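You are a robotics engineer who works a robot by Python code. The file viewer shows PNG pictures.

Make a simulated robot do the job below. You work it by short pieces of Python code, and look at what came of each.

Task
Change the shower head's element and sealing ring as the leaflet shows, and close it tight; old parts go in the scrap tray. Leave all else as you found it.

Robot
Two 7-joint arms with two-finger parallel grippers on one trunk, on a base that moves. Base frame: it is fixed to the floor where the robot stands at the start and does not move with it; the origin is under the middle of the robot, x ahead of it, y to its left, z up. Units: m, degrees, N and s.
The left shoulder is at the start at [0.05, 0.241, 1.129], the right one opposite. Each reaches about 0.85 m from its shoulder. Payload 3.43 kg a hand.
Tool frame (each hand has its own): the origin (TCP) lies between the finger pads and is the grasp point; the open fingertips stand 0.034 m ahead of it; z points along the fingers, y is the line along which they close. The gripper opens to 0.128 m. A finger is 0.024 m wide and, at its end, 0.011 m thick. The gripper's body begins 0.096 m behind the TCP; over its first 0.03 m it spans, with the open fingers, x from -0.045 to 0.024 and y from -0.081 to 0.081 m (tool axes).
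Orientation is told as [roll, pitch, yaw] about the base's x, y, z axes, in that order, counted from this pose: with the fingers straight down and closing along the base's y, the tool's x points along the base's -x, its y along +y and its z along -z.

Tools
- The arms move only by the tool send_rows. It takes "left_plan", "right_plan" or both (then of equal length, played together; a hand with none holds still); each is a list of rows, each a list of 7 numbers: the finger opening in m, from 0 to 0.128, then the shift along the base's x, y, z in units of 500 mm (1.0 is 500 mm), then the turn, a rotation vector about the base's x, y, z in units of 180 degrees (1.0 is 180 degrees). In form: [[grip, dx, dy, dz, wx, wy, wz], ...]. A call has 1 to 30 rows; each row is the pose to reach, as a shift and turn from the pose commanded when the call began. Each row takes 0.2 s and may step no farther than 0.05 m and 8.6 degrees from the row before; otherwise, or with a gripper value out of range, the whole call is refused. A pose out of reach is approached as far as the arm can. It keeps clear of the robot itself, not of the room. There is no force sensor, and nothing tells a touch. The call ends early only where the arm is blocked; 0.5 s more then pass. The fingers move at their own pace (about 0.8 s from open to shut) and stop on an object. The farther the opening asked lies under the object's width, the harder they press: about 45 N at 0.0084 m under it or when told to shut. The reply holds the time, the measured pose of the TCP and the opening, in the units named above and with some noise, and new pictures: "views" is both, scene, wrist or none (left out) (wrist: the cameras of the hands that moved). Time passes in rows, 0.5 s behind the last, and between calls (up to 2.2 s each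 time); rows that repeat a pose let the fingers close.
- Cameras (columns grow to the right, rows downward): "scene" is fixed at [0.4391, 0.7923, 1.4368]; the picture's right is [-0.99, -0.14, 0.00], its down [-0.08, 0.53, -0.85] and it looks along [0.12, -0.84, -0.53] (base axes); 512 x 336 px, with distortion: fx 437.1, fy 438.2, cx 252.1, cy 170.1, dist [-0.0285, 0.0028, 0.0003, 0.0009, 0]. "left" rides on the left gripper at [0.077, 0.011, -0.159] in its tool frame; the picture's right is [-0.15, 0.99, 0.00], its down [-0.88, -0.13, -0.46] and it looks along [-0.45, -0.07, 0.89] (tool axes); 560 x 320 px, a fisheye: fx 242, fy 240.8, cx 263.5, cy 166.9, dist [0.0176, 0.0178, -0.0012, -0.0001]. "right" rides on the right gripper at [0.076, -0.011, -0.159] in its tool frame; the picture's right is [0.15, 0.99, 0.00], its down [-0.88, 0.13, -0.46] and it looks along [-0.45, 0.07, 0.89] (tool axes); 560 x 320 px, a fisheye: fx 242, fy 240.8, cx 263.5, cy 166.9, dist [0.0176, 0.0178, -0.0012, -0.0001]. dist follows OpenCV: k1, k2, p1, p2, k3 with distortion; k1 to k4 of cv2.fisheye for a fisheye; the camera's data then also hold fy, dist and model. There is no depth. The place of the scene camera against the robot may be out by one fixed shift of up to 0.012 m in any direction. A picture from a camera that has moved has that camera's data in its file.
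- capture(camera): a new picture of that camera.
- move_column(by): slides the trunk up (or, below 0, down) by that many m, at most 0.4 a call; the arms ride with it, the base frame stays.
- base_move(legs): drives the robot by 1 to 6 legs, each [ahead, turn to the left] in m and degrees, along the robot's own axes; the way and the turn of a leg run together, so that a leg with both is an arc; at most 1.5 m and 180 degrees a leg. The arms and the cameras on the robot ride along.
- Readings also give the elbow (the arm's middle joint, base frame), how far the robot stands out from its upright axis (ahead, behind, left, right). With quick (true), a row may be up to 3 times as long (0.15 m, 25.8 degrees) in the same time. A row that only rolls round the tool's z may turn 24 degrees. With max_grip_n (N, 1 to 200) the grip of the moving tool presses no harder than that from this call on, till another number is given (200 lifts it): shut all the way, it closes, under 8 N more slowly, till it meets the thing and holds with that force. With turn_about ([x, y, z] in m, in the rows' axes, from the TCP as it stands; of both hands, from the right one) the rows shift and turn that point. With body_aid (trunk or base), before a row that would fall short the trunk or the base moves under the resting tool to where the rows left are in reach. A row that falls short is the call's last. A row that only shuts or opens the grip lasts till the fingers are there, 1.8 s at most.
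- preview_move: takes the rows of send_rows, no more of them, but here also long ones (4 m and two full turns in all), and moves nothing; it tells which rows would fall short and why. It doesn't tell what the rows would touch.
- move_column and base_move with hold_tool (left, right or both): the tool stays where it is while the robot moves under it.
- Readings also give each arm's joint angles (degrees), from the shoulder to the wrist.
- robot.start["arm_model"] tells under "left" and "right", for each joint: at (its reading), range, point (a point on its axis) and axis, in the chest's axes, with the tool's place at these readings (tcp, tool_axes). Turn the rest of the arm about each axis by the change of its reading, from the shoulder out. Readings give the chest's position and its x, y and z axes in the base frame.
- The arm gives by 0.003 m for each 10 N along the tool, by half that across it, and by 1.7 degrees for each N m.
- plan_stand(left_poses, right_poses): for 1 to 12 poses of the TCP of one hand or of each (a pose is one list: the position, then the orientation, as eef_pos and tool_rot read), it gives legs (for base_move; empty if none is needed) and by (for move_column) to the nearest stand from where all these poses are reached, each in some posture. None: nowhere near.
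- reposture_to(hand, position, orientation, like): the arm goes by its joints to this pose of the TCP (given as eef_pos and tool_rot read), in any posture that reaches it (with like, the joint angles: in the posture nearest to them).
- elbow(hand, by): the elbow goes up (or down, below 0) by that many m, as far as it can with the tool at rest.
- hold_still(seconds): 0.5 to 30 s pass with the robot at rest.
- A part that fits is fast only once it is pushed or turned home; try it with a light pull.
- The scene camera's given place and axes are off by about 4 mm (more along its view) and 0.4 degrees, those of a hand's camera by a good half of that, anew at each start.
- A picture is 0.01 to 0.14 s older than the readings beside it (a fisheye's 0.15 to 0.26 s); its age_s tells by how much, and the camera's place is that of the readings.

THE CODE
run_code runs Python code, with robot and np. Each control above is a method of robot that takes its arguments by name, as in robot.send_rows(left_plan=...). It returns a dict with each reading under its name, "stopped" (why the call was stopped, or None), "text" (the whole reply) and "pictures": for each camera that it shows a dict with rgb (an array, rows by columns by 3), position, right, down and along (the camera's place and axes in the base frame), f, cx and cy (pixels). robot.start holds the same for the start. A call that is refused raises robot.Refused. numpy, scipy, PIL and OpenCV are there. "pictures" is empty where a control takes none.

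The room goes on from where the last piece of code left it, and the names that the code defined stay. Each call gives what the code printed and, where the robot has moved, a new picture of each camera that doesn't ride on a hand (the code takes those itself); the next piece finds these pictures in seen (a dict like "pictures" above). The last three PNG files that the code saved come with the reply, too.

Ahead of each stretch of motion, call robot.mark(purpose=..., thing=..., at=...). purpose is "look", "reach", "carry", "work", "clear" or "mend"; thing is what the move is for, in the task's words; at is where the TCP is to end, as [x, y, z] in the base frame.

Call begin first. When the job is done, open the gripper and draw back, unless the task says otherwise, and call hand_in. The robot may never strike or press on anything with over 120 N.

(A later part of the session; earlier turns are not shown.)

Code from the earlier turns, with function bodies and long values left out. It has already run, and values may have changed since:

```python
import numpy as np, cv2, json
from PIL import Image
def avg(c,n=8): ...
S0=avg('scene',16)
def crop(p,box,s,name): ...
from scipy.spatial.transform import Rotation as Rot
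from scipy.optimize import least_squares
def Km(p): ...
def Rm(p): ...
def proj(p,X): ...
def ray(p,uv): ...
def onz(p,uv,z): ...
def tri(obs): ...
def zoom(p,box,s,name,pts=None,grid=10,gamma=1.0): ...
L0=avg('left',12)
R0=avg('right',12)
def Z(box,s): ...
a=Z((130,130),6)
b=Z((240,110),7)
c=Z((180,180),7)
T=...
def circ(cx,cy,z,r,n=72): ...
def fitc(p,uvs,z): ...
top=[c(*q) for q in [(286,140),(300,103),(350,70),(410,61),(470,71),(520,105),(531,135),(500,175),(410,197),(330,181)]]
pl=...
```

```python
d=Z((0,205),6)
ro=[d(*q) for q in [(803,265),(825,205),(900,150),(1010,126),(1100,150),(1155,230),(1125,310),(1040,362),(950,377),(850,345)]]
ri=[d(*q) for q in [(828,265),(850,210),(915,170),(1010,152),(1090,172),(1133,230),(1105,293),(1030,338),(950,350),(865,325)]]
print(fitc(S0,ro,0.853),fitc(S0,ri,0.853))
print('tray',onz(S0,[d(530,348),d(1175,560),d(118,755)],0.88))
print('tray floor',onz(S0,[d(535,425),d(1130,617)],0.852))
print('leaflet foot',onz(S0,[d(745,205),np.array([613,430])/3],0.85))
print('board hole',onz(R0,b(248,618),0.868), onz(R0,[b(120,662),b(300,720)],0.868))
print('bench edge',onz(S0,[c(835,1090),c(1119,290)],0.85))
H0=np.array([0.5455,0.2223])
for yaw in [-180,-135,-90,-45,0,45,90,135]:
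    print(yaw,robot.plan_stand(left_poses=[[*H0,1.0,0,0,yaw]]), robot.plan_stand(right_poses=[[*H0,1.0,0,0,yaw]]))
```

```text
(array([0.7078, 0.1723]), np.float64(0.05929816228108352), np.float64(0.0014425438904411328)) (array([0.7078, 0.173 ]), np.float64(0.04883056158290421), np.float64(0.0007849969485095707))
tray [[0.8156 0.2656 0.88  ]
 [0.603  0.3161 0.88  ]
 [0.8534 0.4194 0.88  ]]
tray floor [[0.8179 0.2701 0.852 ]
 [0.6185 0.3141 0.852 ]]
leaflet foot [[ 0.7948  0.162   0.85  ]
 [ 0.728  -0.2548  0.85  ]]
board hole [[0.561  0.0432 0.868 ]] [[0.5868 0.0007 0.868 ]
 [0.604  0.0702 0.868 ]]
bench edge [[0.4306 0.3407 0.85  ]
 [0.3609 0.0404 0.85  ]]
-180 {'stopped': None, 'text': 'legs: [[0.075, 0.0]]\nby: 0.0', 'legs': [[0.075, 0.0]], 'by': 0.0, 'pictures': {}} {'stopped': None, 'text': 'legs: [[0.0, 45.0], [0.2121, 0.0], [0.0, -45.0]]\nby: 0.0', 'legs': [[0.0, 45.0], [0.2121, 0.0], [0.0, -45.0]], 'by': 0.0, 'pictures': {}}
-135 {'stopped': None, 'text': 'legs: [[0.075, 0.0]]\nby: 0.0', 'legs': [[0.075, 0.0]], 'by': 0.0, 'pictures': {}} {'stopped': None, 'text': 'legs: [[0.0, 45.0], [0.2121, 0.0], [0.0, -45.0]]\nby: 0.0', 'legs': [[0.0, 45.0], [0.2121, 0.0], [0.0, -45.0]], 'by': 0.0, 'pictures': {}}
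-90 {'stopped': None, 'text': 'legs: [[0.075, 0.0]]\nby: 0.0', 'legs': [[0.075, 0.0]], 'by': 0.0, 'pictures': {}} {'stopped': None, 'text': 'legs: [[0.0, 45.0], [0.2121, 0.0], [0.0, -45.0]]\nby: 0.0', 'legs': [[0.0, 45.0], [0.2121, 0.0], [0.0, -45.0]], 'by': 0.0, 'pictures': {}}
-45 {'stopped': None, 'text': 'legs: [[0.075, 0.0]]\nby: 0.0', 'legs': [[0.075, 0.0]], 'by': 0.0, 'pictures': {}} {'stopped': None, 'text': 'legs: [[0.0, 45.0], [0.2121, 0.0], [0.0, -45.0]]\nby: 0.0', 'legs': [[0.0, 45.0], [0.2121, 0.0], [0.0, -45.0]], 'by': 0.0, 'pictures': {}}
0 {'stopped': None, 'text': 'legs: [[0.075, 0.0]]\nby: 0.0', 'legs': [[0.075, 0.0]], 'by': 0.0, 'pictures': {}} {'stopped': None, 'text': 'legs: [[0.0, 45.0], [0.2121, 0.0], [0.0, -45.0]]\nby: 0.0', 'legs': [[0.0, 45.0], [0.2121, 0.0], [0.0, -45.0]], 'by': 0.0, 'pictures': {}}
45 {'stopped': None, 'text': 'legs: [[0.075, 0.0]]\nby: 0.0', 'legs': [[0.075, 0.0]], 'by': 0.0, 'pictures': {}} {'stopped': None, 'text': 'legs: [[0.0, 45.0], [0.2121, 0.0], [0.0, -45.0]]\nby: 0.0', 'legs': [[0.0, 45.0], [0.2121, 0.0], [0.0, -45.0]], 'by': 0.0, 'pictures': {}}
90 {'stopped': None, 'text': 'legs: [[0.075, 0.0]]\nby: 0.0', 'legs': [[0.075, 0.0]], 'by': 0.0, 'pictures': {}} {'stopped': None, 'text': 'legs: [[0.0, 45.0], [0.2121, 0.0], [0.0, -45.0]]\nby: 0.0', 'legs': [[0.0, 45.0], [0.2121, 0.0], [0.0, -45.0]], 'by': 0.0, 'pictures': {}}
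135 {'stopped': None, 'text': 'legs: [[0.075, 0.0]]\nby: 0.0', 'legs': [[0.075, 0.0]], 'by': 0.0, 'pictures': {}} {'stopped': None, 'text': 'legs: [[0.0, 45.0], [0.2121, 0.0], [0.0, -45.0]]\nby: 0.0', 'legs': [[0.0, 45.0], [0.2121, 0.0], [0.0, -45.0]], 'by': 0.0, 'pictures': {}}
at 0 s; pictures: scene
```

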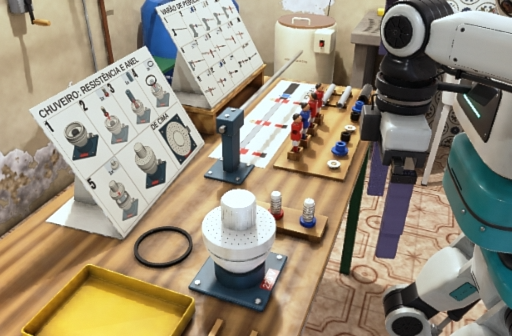

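```python
AM=robot.start['arm_model']
def fk(hand,q,full=False):
    m=AM[hand]; R=np.eye(3); t=np.zeros(3); pts=[]
    for i in range(7):
        ax=np.array(m['axis'][i]); ax=ax/np.linalg.norm(ax); p=np.array(m['point'][i])
        pts.append(R@p+t)
        Ri=Rot.from_rotvec(ax*np.radians(q[i]-m['at'][i])).as_matrix()
        t=t+R@(p-Ri@p); R=R@Ri
    P=R@np.array(m['tcp'])+t; A=R@np.array(m['tool_axes']).T
    return (P,A,np.array(pts)) if full else (P,A)
R_0=np.diag([-1.,1,-1])
def rpy2R(r): return Rot.from_euler('xyz',r,degrees=True).as_matrix()@R_0
def R2rpy(R): return Rot.from_matrix(R@R_0.T).as_euler('xyz',degrees=True)
def ik(hand,P,R,q0,chest):
    rg=np.array(AM[hand]['range'])
    def f(q):
        p,A=fk(hand,q); return np.r_[(p+chest-P)*1000,Rot.from_matrix(A@R.T).as_rotvec()*300,(q-q0)*0.003]
    s=least_squares(f,np.clip(q0,rg[:,0]+3.1,rg[:,1]-3.1),bounds=(rg[:,0]+3,rg[:,1]-3))
    return s.x,np.linalg.norm(s.fun[:6])
pts=np.array(AM['left']['point']); print(np.linalg.norm(pts[3]-pts[1]),np.linalg.norm(pts[5]-pts[3]))
q0=np.array(AM['left']['at'])
tg={'knob':[.5455,.222,1.0],'knobup':[.5455,.222,1.11],'ring':[.708,.172,.88],'tray':[.70,.37,.91],'el':[.497,.059,.92],'rest':[.545,.41,.93]}
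for dx in [0.08,0.12,0.15]:
  for dz in [0,0.05,-0.05]:
    print(dx,dz)
    for k,v in tg.items():
        q,e=ik('left',np.array(v),rpy2R([0,0,0]),q0,np.array([dx,0,1.129+dz])); print('  ',k,q.round(),round(e,1))
print('knee',tri([(L0,np.array([615,85])/3),(R0,np.array([930,108])/3)]),tri([(L0,np.array([400,160])/3),(R0,np.array([725,78])/3)]))
zoom(S0,(330,0,512,336),4,'a.png')
```

```text
0.3106819595663707 0.30068889237881735
0.08 0
   knob [ -45.  144.   47.   98.  -56.   75. -136.] 0.0
   knobup [ -42.  144.   59.   87.  -53.   93. -138.] 0.0
   ring [ -63.  144.   50.   87.  -66.   58. -141.] 107.2
   tray [ -63.  144.   39.   63.  -54.   68. -169.] 36.7
   el [ -63.  144.   66.  116.  -74.   67. -107.] 65.4
   rest [ -44.  124.   31.   93.  -66.   73. -160.] 0.0
0.08 0.05
   knob [ -49.  144.   44.  101.  -60.   68. -134.] 0.0
   knobup [ -42.  144.   52.   93.  -53.   84. -138.] 0.0
   ring [ -63.  144.   44.   90.  -67.   51. -140.] 122.9
   tray [ -63.  144.   32.   68.  -51.   59. -169.] 50.1
   el [ -63.  144.   59.  118.  -78.   59. -106.] 78.0
   rest [ -50.  124.   30.   93.  -68.   66. -159.] 0.0
0.08 -0.05
   knob [ -42.  144.   50.   94.  -53.   82. -138.] 0.0
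   knobup [ -49.  144.   76.   80.  -59.  107. -136.] 0.0
   ring [ -63.  144.   57.   84.  -67.   66. -141.] 96.6
   tray [ -63.  144.   47.   58.  -58.   78. -169.] 29.1
   el [ -63.  144.   74.  113.  -70.   76. -107.] 58.3
   rest [ -39.  125.   33.   91.  -63.   79. -161.] 0.0
0.12 0
   knob [ -38.  142.   43.  108.  -55.   72. -133.] 0.0
   knobup [ -30.  144.   48.   97.  -46.   87. -138.] 0.0
   ring [ -63.  144.   51.   90.  -68.   60. -138.] 82.3
   tray [ -63.  144.   38.   64.  -53.   71. -168.] 6.1
   el [ -63.  144.   68.  122.  -74.   68. -101.] 56.0
   rest [ -36.  117.   27.  103.  -71.   75. -156.] 0.0
0.12 0.05
   knob [ -44.  142.   41.  111.  -60.   66. -130.] 0.0
   knobup [ -33.  143.   45.  103.  -49.   80. -136.] 0.0
   ring [ -63.  144.   44.   93.  -68.   52. -137.] 98.6
   tray [ -63.  144.   31.   70.  -51.   60. -168.] 20.5
   el [ -63.  144.   60.  124.  -79.   60. -100.] 68.8
   rest [ -43.  117.   26.  103.  -74.   67. -155.] 0.0
0.12 -0.05
   knob [ -34.  142.   45.  104.  -50.   79. -135.] 0.0
   knobup [ -32.  144.   56.   90.  -46.   97. -138.] 0.0
   ring [ -63.  144.   58.   87.  -68.   68. -138.] 71.2
   tray [ -62.  144.   45.   60.  -56.   80. -169.] 0.0
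   el [ -63.  144.   76.  119.  -70.   76. -101.] 48.7
   rest [ -31.  118.   29.  101.  -67.   82. -157.] 0.0
0.15 0
   knob [ -35.  139.   42.  115.  -56.   72. -129.] 0.0
   knobup [ -26.  141.   47.  104.  -45.   87. -135.] 0.0
   ring [ -63.  144.   51.   93.  -68.   61. -135.] 64.5
   tray [ -60.  140.   39.   72.  -58.   71. -164.] 0.0
   el [-63. 144.  69. 126. -75.  68. -96.] 51.1
   rest [ -29.  111.   24.  109.  -75.   78. -153.] 0.0
0.15 0.05
   knob [ -40.  139.   40.  118.  -62.   65. -126.] 0.0
   knobup [ -29.  140.   45.  110.  -49.   80. -133.] 0.0
   ring [ -63.  144.   45.   96.  -69.   53. -134.] 81.3
   tray [ -63.  143.   31.   72.  -52.   61. -166.] 0.0
   el [-63. 144.  60. 128. -81.  60. -95.] 64.1
   rest [ -36.  112.   22.  110.  -78.   70. -152.] 0.0
0.15 -0.05
   knob [ -30.  140.   44.  111.  -50.   78. -132.] 0.0
   knobup [ -24.  144.   49.   96.  -41.   94. -138.] 0.0
   ring [ -63.  144.   58.   90.  -68.   70. -135.] 53.1
   tray [ -56.  140.   40.   71.  -56.   77. -165.] 0.0
   el [-63. 144.  78. 123. -70.  77. -96.] 43.7
   rest [ -24.  112.   27.  107.  -71.   85. -154.] 0.0
knee (array([0.139 , 0.1262, 0.4251]), [array([-0.1, -1.5]), array([-0.4,  1.2])]) (array([ 0.1529, -0.1256,  0.4614]), [array([-0.8, -3.5]), array([-0.6,  3.3])])
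at 0 s; pictures: a.png
```

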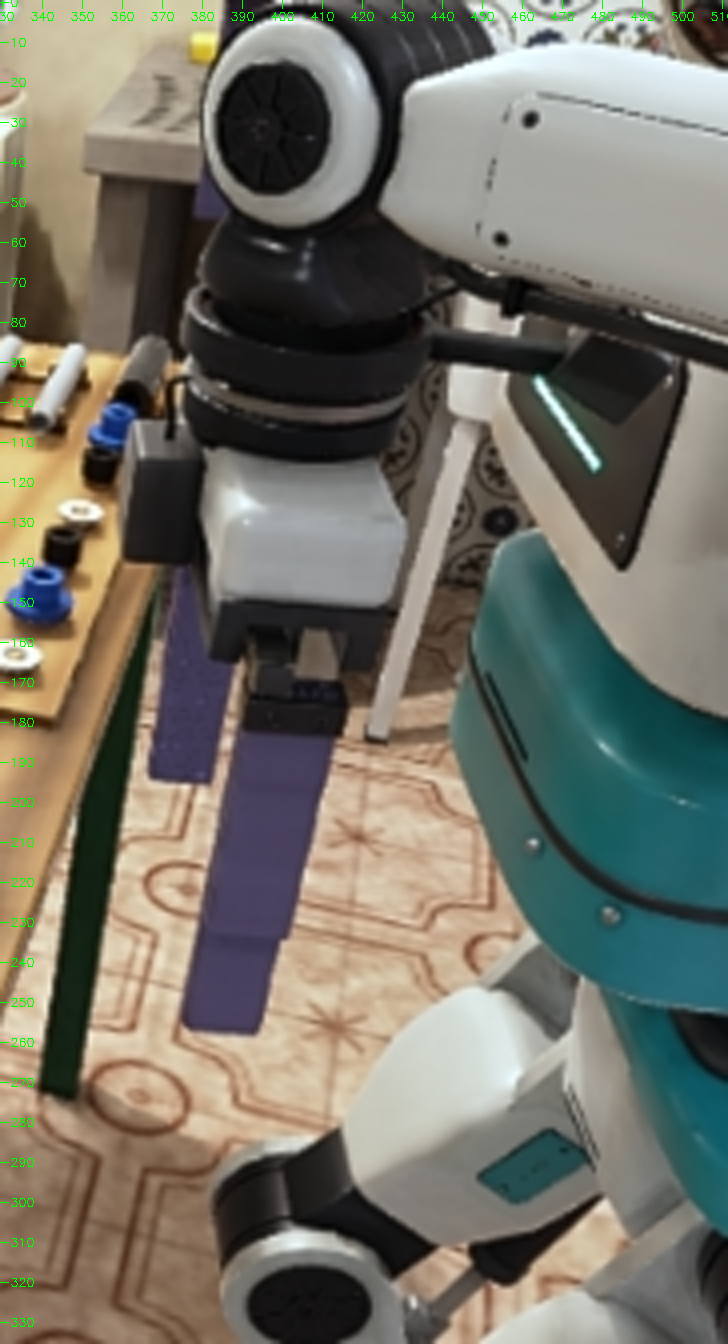

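```python
for uv in [(443,180),(449,150),(462,134),(470,235)]:
    r=ray(S0,uv)[0]
    for y in [-0.05,0.0,0.08]:
        t=(y-S0['position'][1])/r[1]; print(uv,S0['position']+t*r)
poses=[[*v,0,0,0] for v in tg.values()]
print(robot.plan_stand(left_poses=poses)['text'])
rng=np.random.default_rng(0)
def allik(hand,P,R,chest,n=25):
    rg=np.array(AM[hand]['range']); out=[]
    for i in range(n):
        q,e=ik(hand,np.array(P),R,rng.uniform(rg[:,0],rg[:,1]),chest)
        if e<1: out.append(np.r_[q,fk(hand,q,True)[2][3]+chest])
    return np.array(sorted(out,key=lambda x:x[0]))
for k,v in tg.items():
    o=allik('left',v,rpy2R([0,0,0]),np.array([.15,0,1.129]),14); print(k); print(o.round(2))
```

```text
(443, 180) [ 0.1432 -0.05    0.9164]
(443, 180) [0.1607 0.     0.9473]
(443, 180) [0.1888 0.08   0.9967]
(449, 150) [ 0.1476 -0.05    0.9907]
(449, 150) [0.1649 0.     1.0172]
(449, 150) [0.1926 0.08   1.0596]
(462, 134) [ 0.1308 -0.05    1.0294]
(462, 134) [0.1491 0.     1.0536]
(462, 134) [0.1784 0.08   1.0923]
(470, 235) [ 0.05   -0.05    0.7724]
(470, 235) [ 0.0731 -0.      0.8118]
(470, 235) [0.11   0.08   0.8749]
legs: [[0.15, 0.0], [0.0, -15.0]]
by: 0.0
knob
[[ -49.21  130.78   61.23  114.87  -65.22   83.3  -122.48    0.37    0.46    1.26]
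 [ -29.61  144.     34.54  114.85  130.04  -66.31   46.41    0.34    0.41    1.34]
 [ -29.58  144.     34.54  114.87  -49.96   66.31 -133.58    0.34    0.41    1.34]
 [  85.52   49.85  -63.62  114.84   97.31 -112.     65.75    0.41    0.47    1.12]
 [  85.52   49.85  -63.62  114.84   97.31 -112.     65.75    0.41    0.47    1.12]
 [  87.05   50.34  -65.52  114.87  -82.05  110.89 -114.4     0.41    0.47    1.13]]
knobup
[[ -45.68  133.12   74.18  103.67  122.83 -100.05   55.49    0.37    0.45    1.28]
 [ 114.85   47.64  -80.62  103.66  114.37 -112.     62.25    0.4     0.46    1.23]
 [ 114.85   47.64  -80.62  103.66  114.37 -112.     62.25    0.4     0.46    1.23]]
ring
[[  64.66   19.59  -47.06   73.44   54.99 -112.     37.59    0.47    0.33    1.01]
 [  85.31   28.17  -84.59   73.44   85.13  -91.88   45.      0.48    0.37    1.11]
 [  93.98   27.92  -99.21   73.44   95.5   -83.98   44.95    0.48    0.37    1.15]
 [  96.24   27.54 -103.06   73.48  -81.73   81.9  -135.28    0.48    0.37    1.16]
 [  99.05   26.85 -107.9    73.48  -78.15   79.27 -135.75    0.48    0.36    1.17]]
tray
[[  65.5    41.45  -41.91   72.13   61.16 -112.     17.15    0.43    0.44    1.04]
 [  65.5    41.45  -41.91   72.13   61.16 -112.     17.15    0.43    0.44    1.04]
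 [  65.5    41.48  -41.94   72.18 -118.81  112.   -162.81    0.43    0.44    1.04]
 [  78.66  -18.47   67.4    72.16  106.52  104.28  130.54    0.5     0.16    1.08]
 [ 100.32  -20.    104.07   72.15   77.48   83.13  129.81    0.49    0.15    1.18]
 [ 108.48   47.06 -118.43   72.13  106.61  -80.26   20.53    0.42    0.46    1.19]
 [ 114.36   44.28 -129.62   72.13  113.85  -75.46   18.72    0.42    0.45    1.21]
 [ 120.9    39.1  -144.     72.16  -55.14   69.06 -165.04    0.42    0.43    1.24]
 [ 120.91   -6.27  144.     72.15   38.6    61.78  143.63    0.47    0.22    1.27]]
el
[[  72.13   21.65  -66.66  117.78   82.26 -112.     91.21    0.48    0.34    1.05]
 [ 105.74   25.18 -100.7   117.78  100.94  -80.08   90.32    0.48    0.36    1.2 ]]
rest
[[ -22.7   120.21   11.08  109.23  113.02  -68.55   23.82    0.28    0.51    1.27]
 [ -21.66  144.     -7.73  109.23  138.98  -48.53    6.97    0.31    0.43    1.35]
 [ -20.64  131.6     0.87  109.25  -56.11   58.16 -162.45    0.29    0.47    1.31]
 [  42.74   69.74  -26.    109.22   81.4  -112.     29.19    0.29    0.53    1.06]
 [  98.12   79.36  -92.25  109.25  -86.68   94.92 -149.99    0.28    0.54    1.14]
 [ 142.36   73.51 -144.    109.24  -78.57   83.16 -151.51    0.27    0.54    1.2 ]]
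at 0 s; pictures: scene
```

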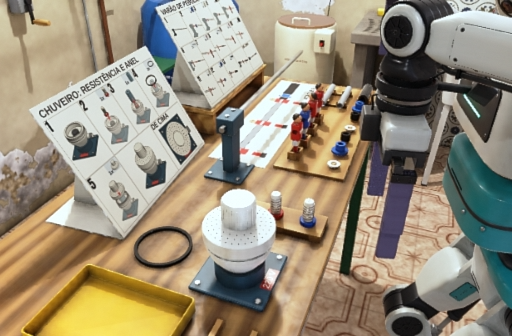

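```python
def Rz(d): return Rot.from_euler('z',d,degrees=True).as_matrix()
def stand(a,t):
    th=np.radians(t); return np.array([a*np.sin(th)/th,a*(1-np.cos(th))/th,0]),t
b0,t0=stand(0.11,-14)
def torob(P): return Rz(-t0)@(np.array(P)-b0)
qn=np.array([100,40,-90,100,-75,90,-130.])
for dz in [0,0.06]:
  for k,v in tg.items():
    q,e=ik('left',torob(v),rpy2R([0,0,0]),qn,np.array([0,0,1.129+dz])); print(dz,k,torob(v),q.round(),round(e,1),fk('left',q,True)[2][3])
cur=np.array(robot.start['left_eef_pos'])
rows=[[0.1,*((torob(tg[k])-cur)/.5),0,0,0] for k in ['knobup','knob','knobup','rest','knobup','el','knobup','ring','tray']]
print(robot.preview_move(left_plan=rows)['text'])
```

```text
0 knob [0.3667 0.334  1.    ] [ 106.   73.  -87.  118.  -77.  104. -133.] 0.0 [0.1536 0.5323 0.0315]
0 knobup [0.3667 0.334  1.11  ] [ 133.   66. -100.  107.  -64.  112. -135.] 0.0 [0.1594 0.5154 0.0964]
0 ring [0.5365 0.3248 0.88  ] [  94.   49.  -98.   80.  -87.   85. -149.] 0.0 [0.2693 0.4609 0.011 ]
0 tray [0.4808 0.515  0.91  ] [  95.   70.  -94.   79.  -90.   91. -169.] 17.6 [0.1741 0.5258 0.0098]
0 el [0.3591 0.1641 0.92  ] [  99.   47.  -95.  124.  -84.   88. -102.] 0.0 [0.2749 0.4527 0.0345]
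0 rest [0.3207 0.5163 0.93  ] [ 111.   99. -101.  109.  -90.  100. -169.] 1.6 [ 0.0265  0.5506 -0.0131]
0.06 knob [0.3667 0.334  1.    ] [ 100.   75.  -92.  121.  -84.   95. -134.] 0.0 [0.146  0.5361 0.0168]
0.06 knobup [0.3667 0.334  1.11  ] [ 112.   70.  -84.  114.  -72.  110. -133.] 0.0 [0.1635 0.5265 0.0469]
0.06 ring [0.5365 0.3248 0.88  ] [  88.   48. -100.   78.  -89.   78. -149.] 0.0 [ 0.2733  0.4568 -0.0119]
0.06 tray [0.4808 0.515  0.91  ] [  90.   70.  -99.   79.  -90.   82. -169.] 17.1 [ 0.1769  0.5247 -0.0021]
0.06 el [0.3591 0.1641 0.92  ] [  92.   46.  -99.  124.  -93.   83. -102.] 0.0 [0.2785 0.4516 0.0032]
0.06 rest [0.3207 0.5163 0.93  ] [  75.   99.  -81.  109.  -90.   84. -169.] 1.8 [0.0241 0.5505 0.0101]
left hand would fall short: row 9 (row 9: joint 1, 7 at its end (1 is at the shoulder); short by 0.011 m and 0.0 degrees; another posture of the arm reaches the last pose; with body_aid the robot looks for a place from which the rows are in reach)
at 0 s; pictures: scene
```

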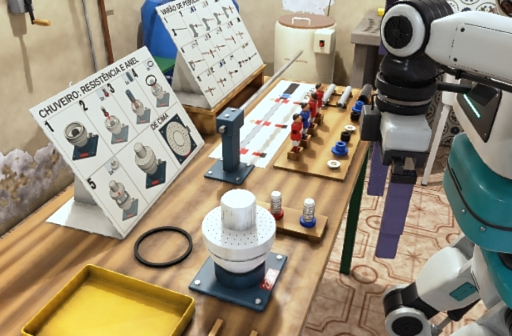

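```python
rgL=np.array(AM['left']['range'])
def swivel_solutions(P,chest,q0):
    # maximise min margin on joints 1..6, local to branch of q0
    from scipy.optimize import minimize
    def cons(x):
        p,A=fk('left',np.r_[x[:6],0]); return np.r_[(p+chest-P)*100,A[0,2]*10,A[1,2]*10]
    r=minimize(lambda x:-x[6]/10,np.r_[q0[:6],0],constraints=[{'type':'eq','fun':cons},{'type':'ineq','fun':lambda x:np.r_[x[:6]-rgL[:6,0]-x[6],rgL[:6,1]-x[:6]-x[6]]/10}],method='SLSQP',options={'maxiter':60})
    return r.x,np.abs(cons(r.x)).max()
for (a_,t_) in [(0.13,-14),(0.15,-14),(0.13,-7),(0.14,-0.01)]:
  b0,t0=stand(a_,t_); print('stand',a_,t_)
  for k,v in tg.items():
    xa,ea=swivel_solutions(torob(v),np.array([0,0,1.129]),q0); xb,eb=swivel_solutions(torob(v),np.array([0,0,1.129]),qn)
    print('  ',k,xa.round(),round(ea,2),'|',xb.round(),round(eb,2))
```

```text
stand 0.13 -14
   knob [-19. 115.  30. 123. -65.  85.  21.] 0.0 | [ 142.   73. -126.  123.  -71.   94.   21.] 0.0
   knobup [ -7. 126.  30. 111. -50.  94.  21.] 0.0 | [ 158.   63. -129.  111.  -57.  103.   12.] 0.0
   ring [-59. 140.  37.  86. -61.  63.   7.] 0.0 | [ 103.   50. -111.   86.  -81.   79.   36.] 0.0
   tray [-41. 122.  18.  80. -60.  69.  25.] 0.0 | [ 113.   71. -118.   80.  -82.   86.   29.] 0.0
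   el [-57. 138.  60. 129. -75.  70.   9.] 0.0 | [ 99.  47. -94. 129. -84.  88.  15.] 0.0
   rest [-55.  77.  68. 112. -92. 104.  11.] 0.0 | [ 44. 108. -48. 112. -79.  83.  32.] 0.0
stand 0.15 -14
   knob [-16. 111.  29. 127. -66.  87.  17.] 0.0 | [ 139.   76. -121.  127.  -71.   98.   17.] 0.0
   knobup [ -2. 125.  26. 115. -48.  93.  22.] 0.0 | [ 160.   66. -128.  115.  -56.  105.   10.] 0.0
   ring [-56. 137.  36.  92. -64.  63.  10.] 0.0 | [ 103.   53. -111.   92.  -82.   79.   36.] 0.0
   tray [-37. 118.  17.  86. -65.  71.  29.] 0.0 | [ 115.   75. -119.   86.  -83.   87.   28.] 0.0
   el [-57. 138.  61. 132. -75.  70.   9.] 0.0 | [ 99.  47. -94. 132. -83.  88.  12.] 0.0
   rest [-57.  73.  71. 116. -93. 106.   9.] 0.0 | [ 60. 109. -61. 116. -81.  87.  28.] 0.0
stand 0.13 -7
   knob [-41. 122.  52. 117. -66.  85.  25.] 0.0 | [ 133.   60. -120.  117.  -68.   88.   27.] 0.0
   knobup [-29. 128.  54. 106. -54.  96.  19.] 0.0 | [ 151.   52. -127.  106.  -53.   96.   19.] 0.0
   ring [-68. 149.  49.  77. -63.  68.  -2.] 0.0 | [ 101.   37. -111.   77.  -78.   79.   36.] 0.0
   tray [-53. 134.  27.  74. -54.  68.  13.] 0.0 | [ 108.   58. -115.   74.  -78.   83.   32.] 0.0
   el [-66. 147.  69. 121. -76.  74.   0.] 0.0 | [ 99.  36. -94. 121. -83.  87.  23.] 0.0
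   rest [ -2. 106.  -2. 109. -77.  80.  35.] 0.0 | [ 134.   89. -128.  109.  -87.   96.   19.] 0.0
stand 0.14 -0.01
   knob [-51. 132.  62. 113. -66.  84.  15.] 0.0 | [ 128.   49. -117.  113.  -66.   85.   30.] 0.0
   knobup [-49. 134.  77. 102. -59. 102.  13.] 0.0 | [ 146.   42. -124.  102.  -50.   92.   23.] 0.0
   ring [-76. 157.  62.  70. -69.  74. -10.] 0.0 | [ 100.   25. -110.   70.  -76.   78.   37.] 0.0
   tray [-61. 142.  37.  69. -55.  70.   5.] 0.0 | [ 105.   46. -114.   69.  -75.   82.   33.] 0.0
   el [-74. 155.  79. 116. -79.  80.  -8.] 0.0 | [ 99.  26. -94. 116. -83.  87.  28.] 0.0
   rest [-32. 113.  26. 107. -74.  77.  34.] 0.0 | [ 123.   76. -121.  107.  -83.   89.   26.] 0.0
at 0 s; pictures: none, as the robot has not moved
```

```python
ST={'r':robot.start}
CMD={'p':np.array(robot.start['left_eef_pos']),'R':rpy2R([0,0,0]),'g':0.128,'yaw':0.0}
def show(r):
    print('t',r.get('time'),'stop',r['stopped'],'L',r['left_eef_pos'],r['left_tool_rot'],'w',r['left_width'],'q',r['left_joint angles'],'chest',r['chest position'])
    if 'short' in r['text'] or 'block' in r['text']: print(r['text'])
def mkrows(wps,v=0.04,w=7.5,ease=True):
    """wps: list of (pos,yaw,grip); fingers down. returns list of (pos,yaw,grip) rows"""
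    pts=[np.r_[CMD['p'],CMD['yaw'],CMD['g']]]+[np.r_[p,y,g] for p,y,g in wps]
    pts=np.array(pts,float); dd=np.diff(pts,axis=0)
    L=np.maximum(np.maximum(np.linalg.norm(dd[:,:3],axis=1)/v,np.abs(dd[:,3])/w),1e-3); s=np.r_[0,np.cumsum(L)]
    n=int(np.ceil(s[-1]))+(2 if ease and s[-1]>1.5 else 0); n=max(n,1)
    sp=np.ones(n)
    if ease and n>=4: sp[0]=.45; sp[1]=.85; sp[-2]=.7; sp[-1]=.3
    u=np.cumsum(sp)/sp.sum()*s[-1]
    return np.array([np.interp(u,s,pts[:,i]) for i in range(5)]).T
def torows(A):
    return [[float(a[4]),*((a[:3]-CMD['p'])/.5).tolist(),0.,0.,float((a[3]-CMD['yaw'])/180)] for a in A]
def play(A,views='none',**kw):
    A=np.array(A,float)
    for i in range(0,len(A),30):
        B=A[i:i+30]
        r=robot.send_rows(left_plan=torows(B),views=views,**kw)
        CMD['p']=B[-1,:3].copy(); CMD['yaw']=B[-1,3]; CMD['g']=B[-1,4]; ST['r']=r; show(r)
        if r['stopped']: print(r['text']); break
    return r
def go(wps,v=0.04,w=7.5,**kw): return play(mkrows(wps,v,w),**kw)
b0,t0=stand(0.135,-16)
pre=torob([.5455,.222,1.12]); print(pre)
A=mkrows([(pre,-10,0.10)])
print(robot.preview_move(left_plan=torows(A))['text'])
robot.mark(purpose='reach',thing='shower head cap',at=[.5455,.222,1.12])
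play(A)
r=robot.base_move(legs=[[0.135,-16]]); print(r['text'])
L1=avg('left',8); R1=avg('right',8)
zoom(L1,(0,0,560,320),3,'a.png',grid=20); zoom(R1,(0,0,560,320),3,'b.png',grid=20)
```

```text
[0.3299 0.345  1.12  ]
every row is in reach
t 1.3 stop None L [0.3298, 0.344, 1.1198] [0.2, -0.2, -9.9] w 0.1 q [-9.8, 117.1, 39.5, 112.2, -53.9, 102.9, -151.6] chest [-0.0004, 0.0001, 1.1287]
time: 2.9
left_eef_pos: [0.5473, 0.2186, 1.1198]
left_tool_rot: [0.0, 0.1, -26.2]
left_width: 0.1
left_joint angles: [-9.9, 117.2, 39.4, 112.1, -53.8, 103.0, -151.6]
left_elbow: [0.367, 0.444, 1.2742]
right_eef_pos: [0.4185, -0.1282, 1.2058]
right_tool_rot: [0.0, 0.0, -16.3]
right_width: 0.128
right_joint angles: [123.3, 12.7, -67.6, 90.6, -53.4, 115.1, -87.0]
right_elbow: [0.3431, -0.386, 1.3033]
trunk travel left (down, up): [-0.3, 0.101]
robot x, y, heading: [0.1362, -0.021, -16.5]
stands out: [0.377, 0.28, 0.584, 0.356]
chest position: [0.133, -0.0193, 1.1286]
chest axes: [[0.9595, -0.2816, -0.0003], [0.2816, 0.9595, 0.0002], [0.0003, -0.0003, 1.0]]
at 3 s; pictures: scene, a.png, b.png
```

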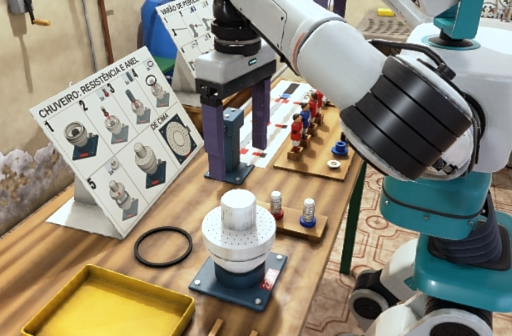

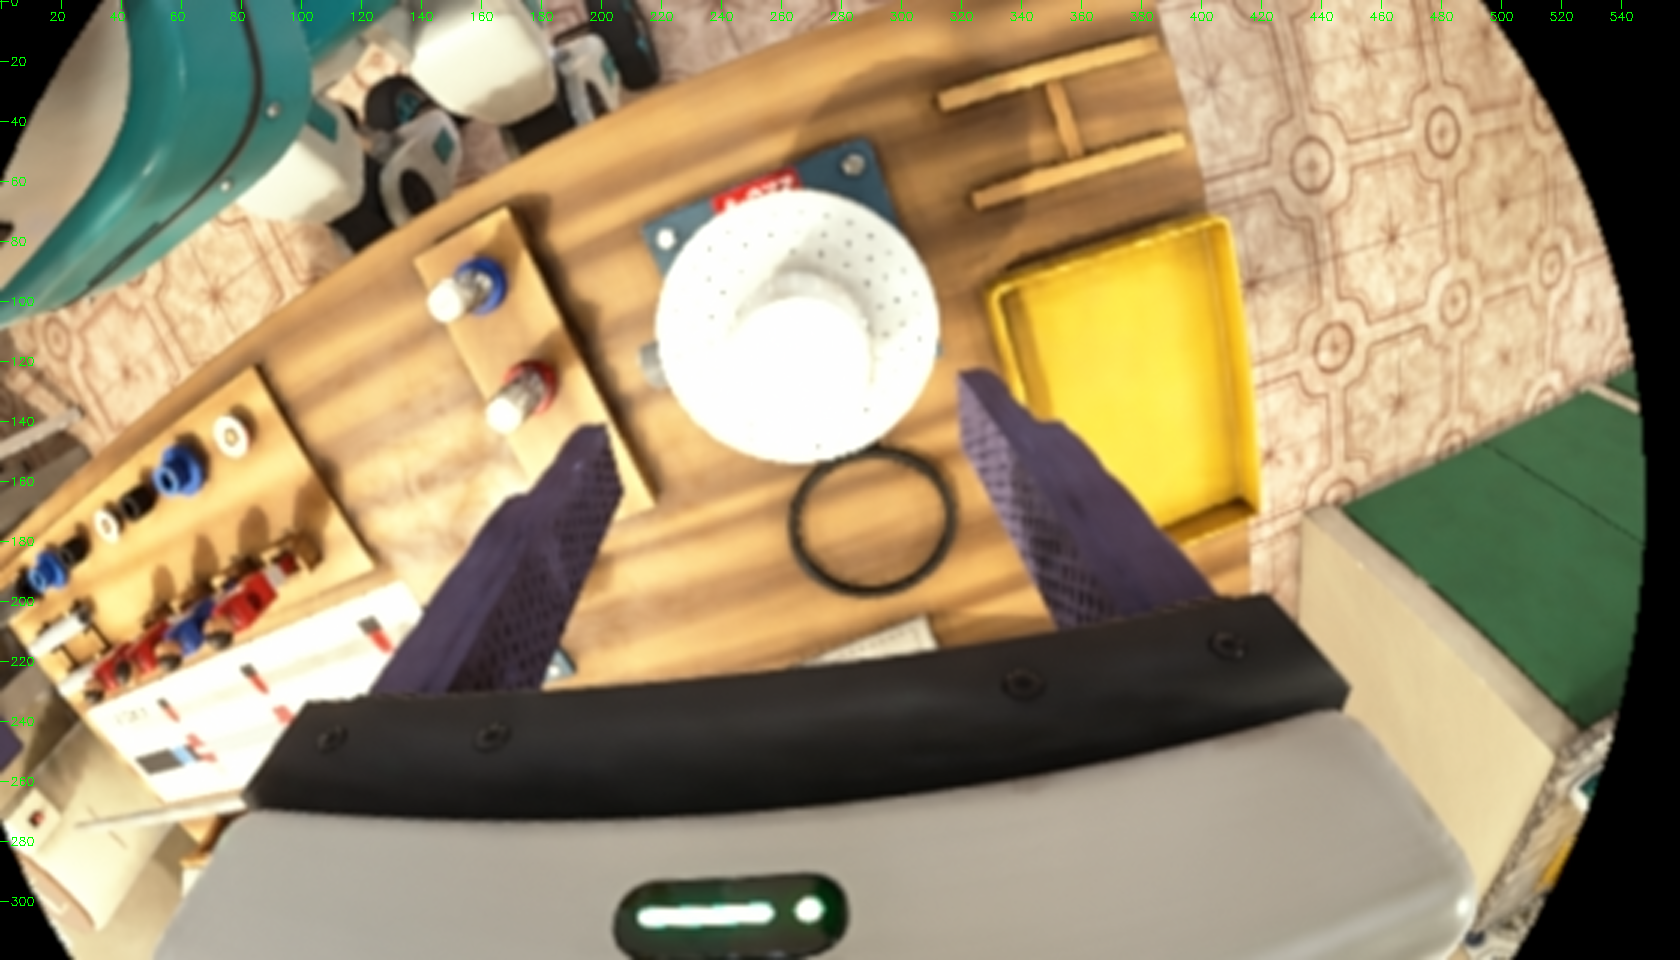

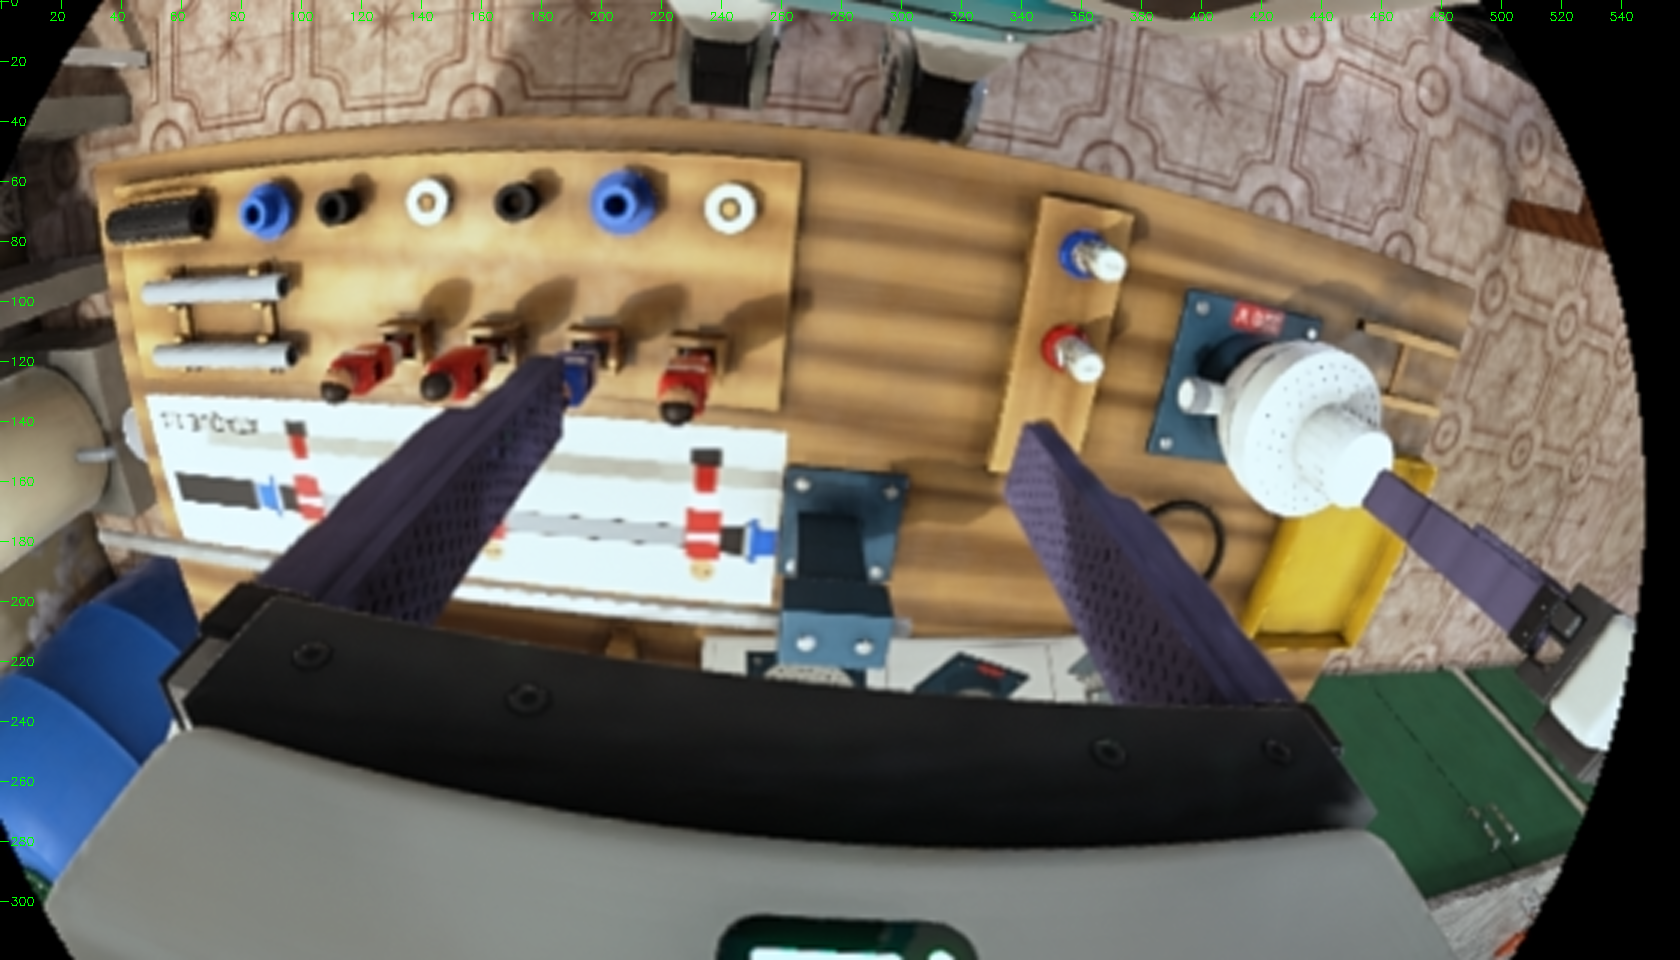

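```python
from scipy.ndimage import map_coordinates
def edgepts(p,C,z,r,angs,feat,half=4,sign=-1):
    """search along the projected radial direction for strongest edge of feat; returns uv"""
    F=cv2.GaussianBlur(feat(p['rgb'].astype(np.float32)),(0,0),0.5); out=[]
    for t in np.radians(angs):
        e=np.array([np.cos(t),np.sin(t),0]); X=np.r_[C,z]+r*e; tn=np.array([-e[1],e[0],0])
        u=proj(p,X)[0]; tv=proj(p,X+tn*1e-3)[0]-u; n=np.array([tv[1],-tv[0]]); n/=np.linalg.norm(n)
        if n@(proj(p,X+e*1e-3)[0]-u)<0: n=-n
        s=np.arange(-half,half+.01,.1); q=u+s[:,None]*n
        v=map_coordinates(F,[q[:,1],q[:,0]],order=3,mode='nearest'); g=sign*np.gradient(v); i=np.argmax(g)
        out.append(q[i])
    return np.array(out)
blue=lambda a:a[...,2]
uv=edgepts(L1,H0,0.967,0.0627,np.arange(0,360,10),blue,5)
for z in [.962,.967,.972]: print(z,fitc(L1,uv,z))
zoom(L1,(200,30,410,210),6,'a.png',pts=np.r_[onz(L1,uv,.967),circ(*H0,1.021,.0275)],gamma=2.5)
zoom(R1,(340,60,500,200),7,'b.png',pts=np.r_[circ(*H0,.967,.0627),circ(*H0,1.021,.0275)],gamma=2)
S1=avg('scene',8)
zoom(S1,(170,60,340,320),4,'c.png',pts=np.r_[circ(*H0,.967,.0627),circ(*H0,1.021,.0275),[np.array(ST['r']['left_eef_pos'])]],gamma=1)
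print(CMD)
```

```text
0.962 (array([0.5483, 0.2204]), np.float64(0.06399143491145498), np.float64(0.0011694831529075486))
0.967 (array([0.5473, 0.221 ]), np.float64(0.06298433017567166), np.float64(0.0011510776893742408))
0.972 (array([0.5462, 0.2217]), np.float64(0.06197722543989216), np.float64(0.0011326722258409054))
{'p': array([0.3299, 0.345 , 1.12  ]), 'R': array([[-1.,  0.,  0.],
       [ 0.,  1.,  0.],
       [ 0.,  0., -1.]]), 'g': np.float64(0.1), 'yaw': np.float64(-10.0)}
at 3 s; pictures: a.png, b.png, c.png
```

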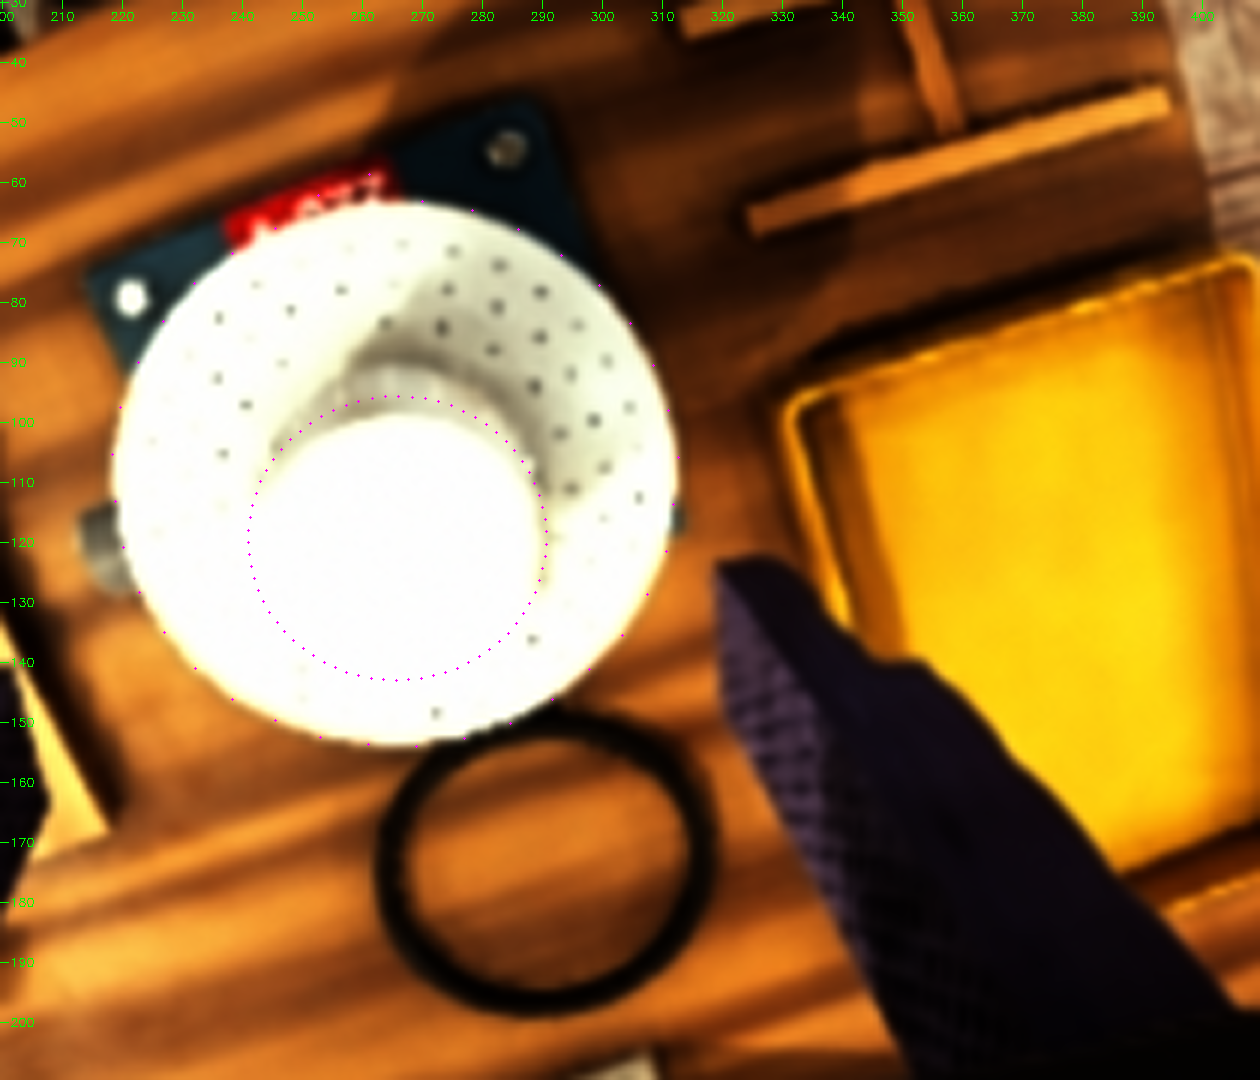

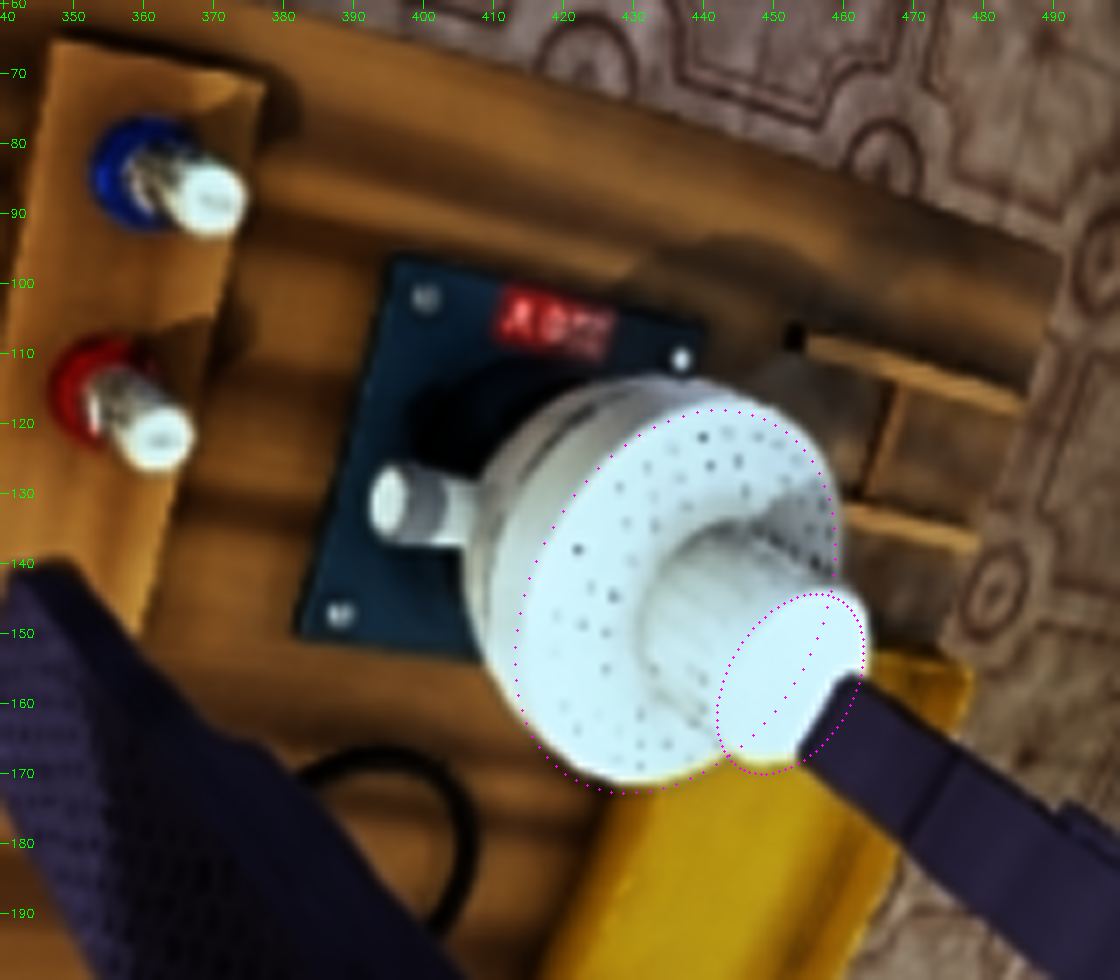

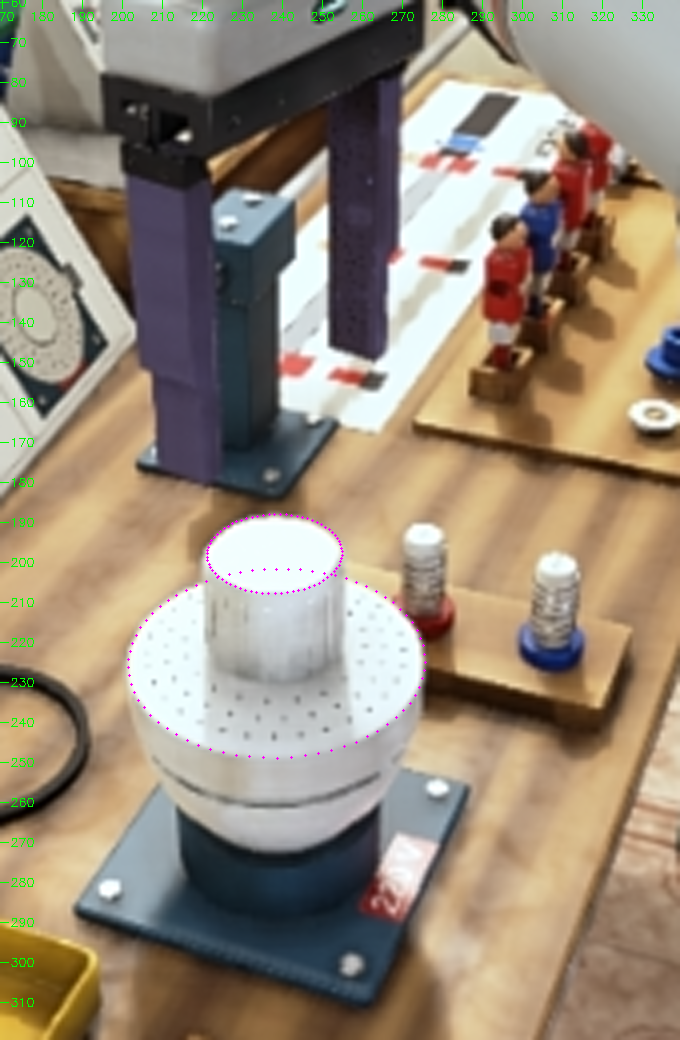

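```python
ps=[robot.capture(camera='left') for _ in range(4)]
print(ps[0].keys())
for q in ps: print(q['pictures']['left']['position'],q['pictures']['left']['along'],q['pictures']['left']['rgb'][100:103,100,0])
def tips(P,R,w):
    return np.array([P+R@np.array([sx*.012,sy*w/2,z]) for sx in(-1,1) for sy in(-1,1) for z in(.034,.024,.014,0.004)])
r=ST['r']
P1=np.array([0.5473, 0.2186, 1.1198]);Rr1=rpy2R([0.0, 0.1, -26.2])
zoom(L1,(170,110,350,200),8,'a.png',pts=tips(P1,Rr1,.1),gamma=.7)
zoom(L0,(170,110,350,200),8,'b.png',pts=tips(np.array([0.3353, 0.2875, 1.0791]),rpy2R([-0.1, 0.0, 0.1]),.128),gamma=.7)
zoom(S1,(195,120,280,190),12,'c.png',pts=tips(P1,Rr1,.1),gamma=.7)
print((L1['position']-P1)@Rr1, Rm(L1)@Rr1)
print((L0['position']-[0.3353, 0.2875, 1.0791])@rpy2R([-0.1, 0.0, 0.1]), Rm(L0)@rpy2R([-0.1, 0.0, 0.1]))
```

```text
dict_keys(['stopped', 'text', 'taken', 'pictures'])
[0.483  0.2621 1.2797] [ 0.3759 -0.2586 -0.8899] [223 222 219]
[0.483  0.2621 1.2797] [ 0.3759 -0.2586 -0.8899] [219 218 215]
[0.483  0.2621 1.2797] [ 0.3759 -0.2586 -0.8899] [213 212 210]
[0.483  0.2621 1.2797] [ 0.3759 -0.2586 -0.8899] [224 223 220]
[ 0.0772  0.0106 -0.1598] [[-0.1473  0.9891 -0.0016]
 [-0.8793 -0.1317 -0.4578]
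 [-0.453  -0.0661  0.8891]]
[ 0.0766  0.0115 -0.1584] [[-0.1458  0.9893 -0.0021]
 [-0.8811 -0.1308 -0.4545]
 [-0.4499 -0.0645  0.8908]]
at 3 s; pictures: a.png, b.png, c.png
```

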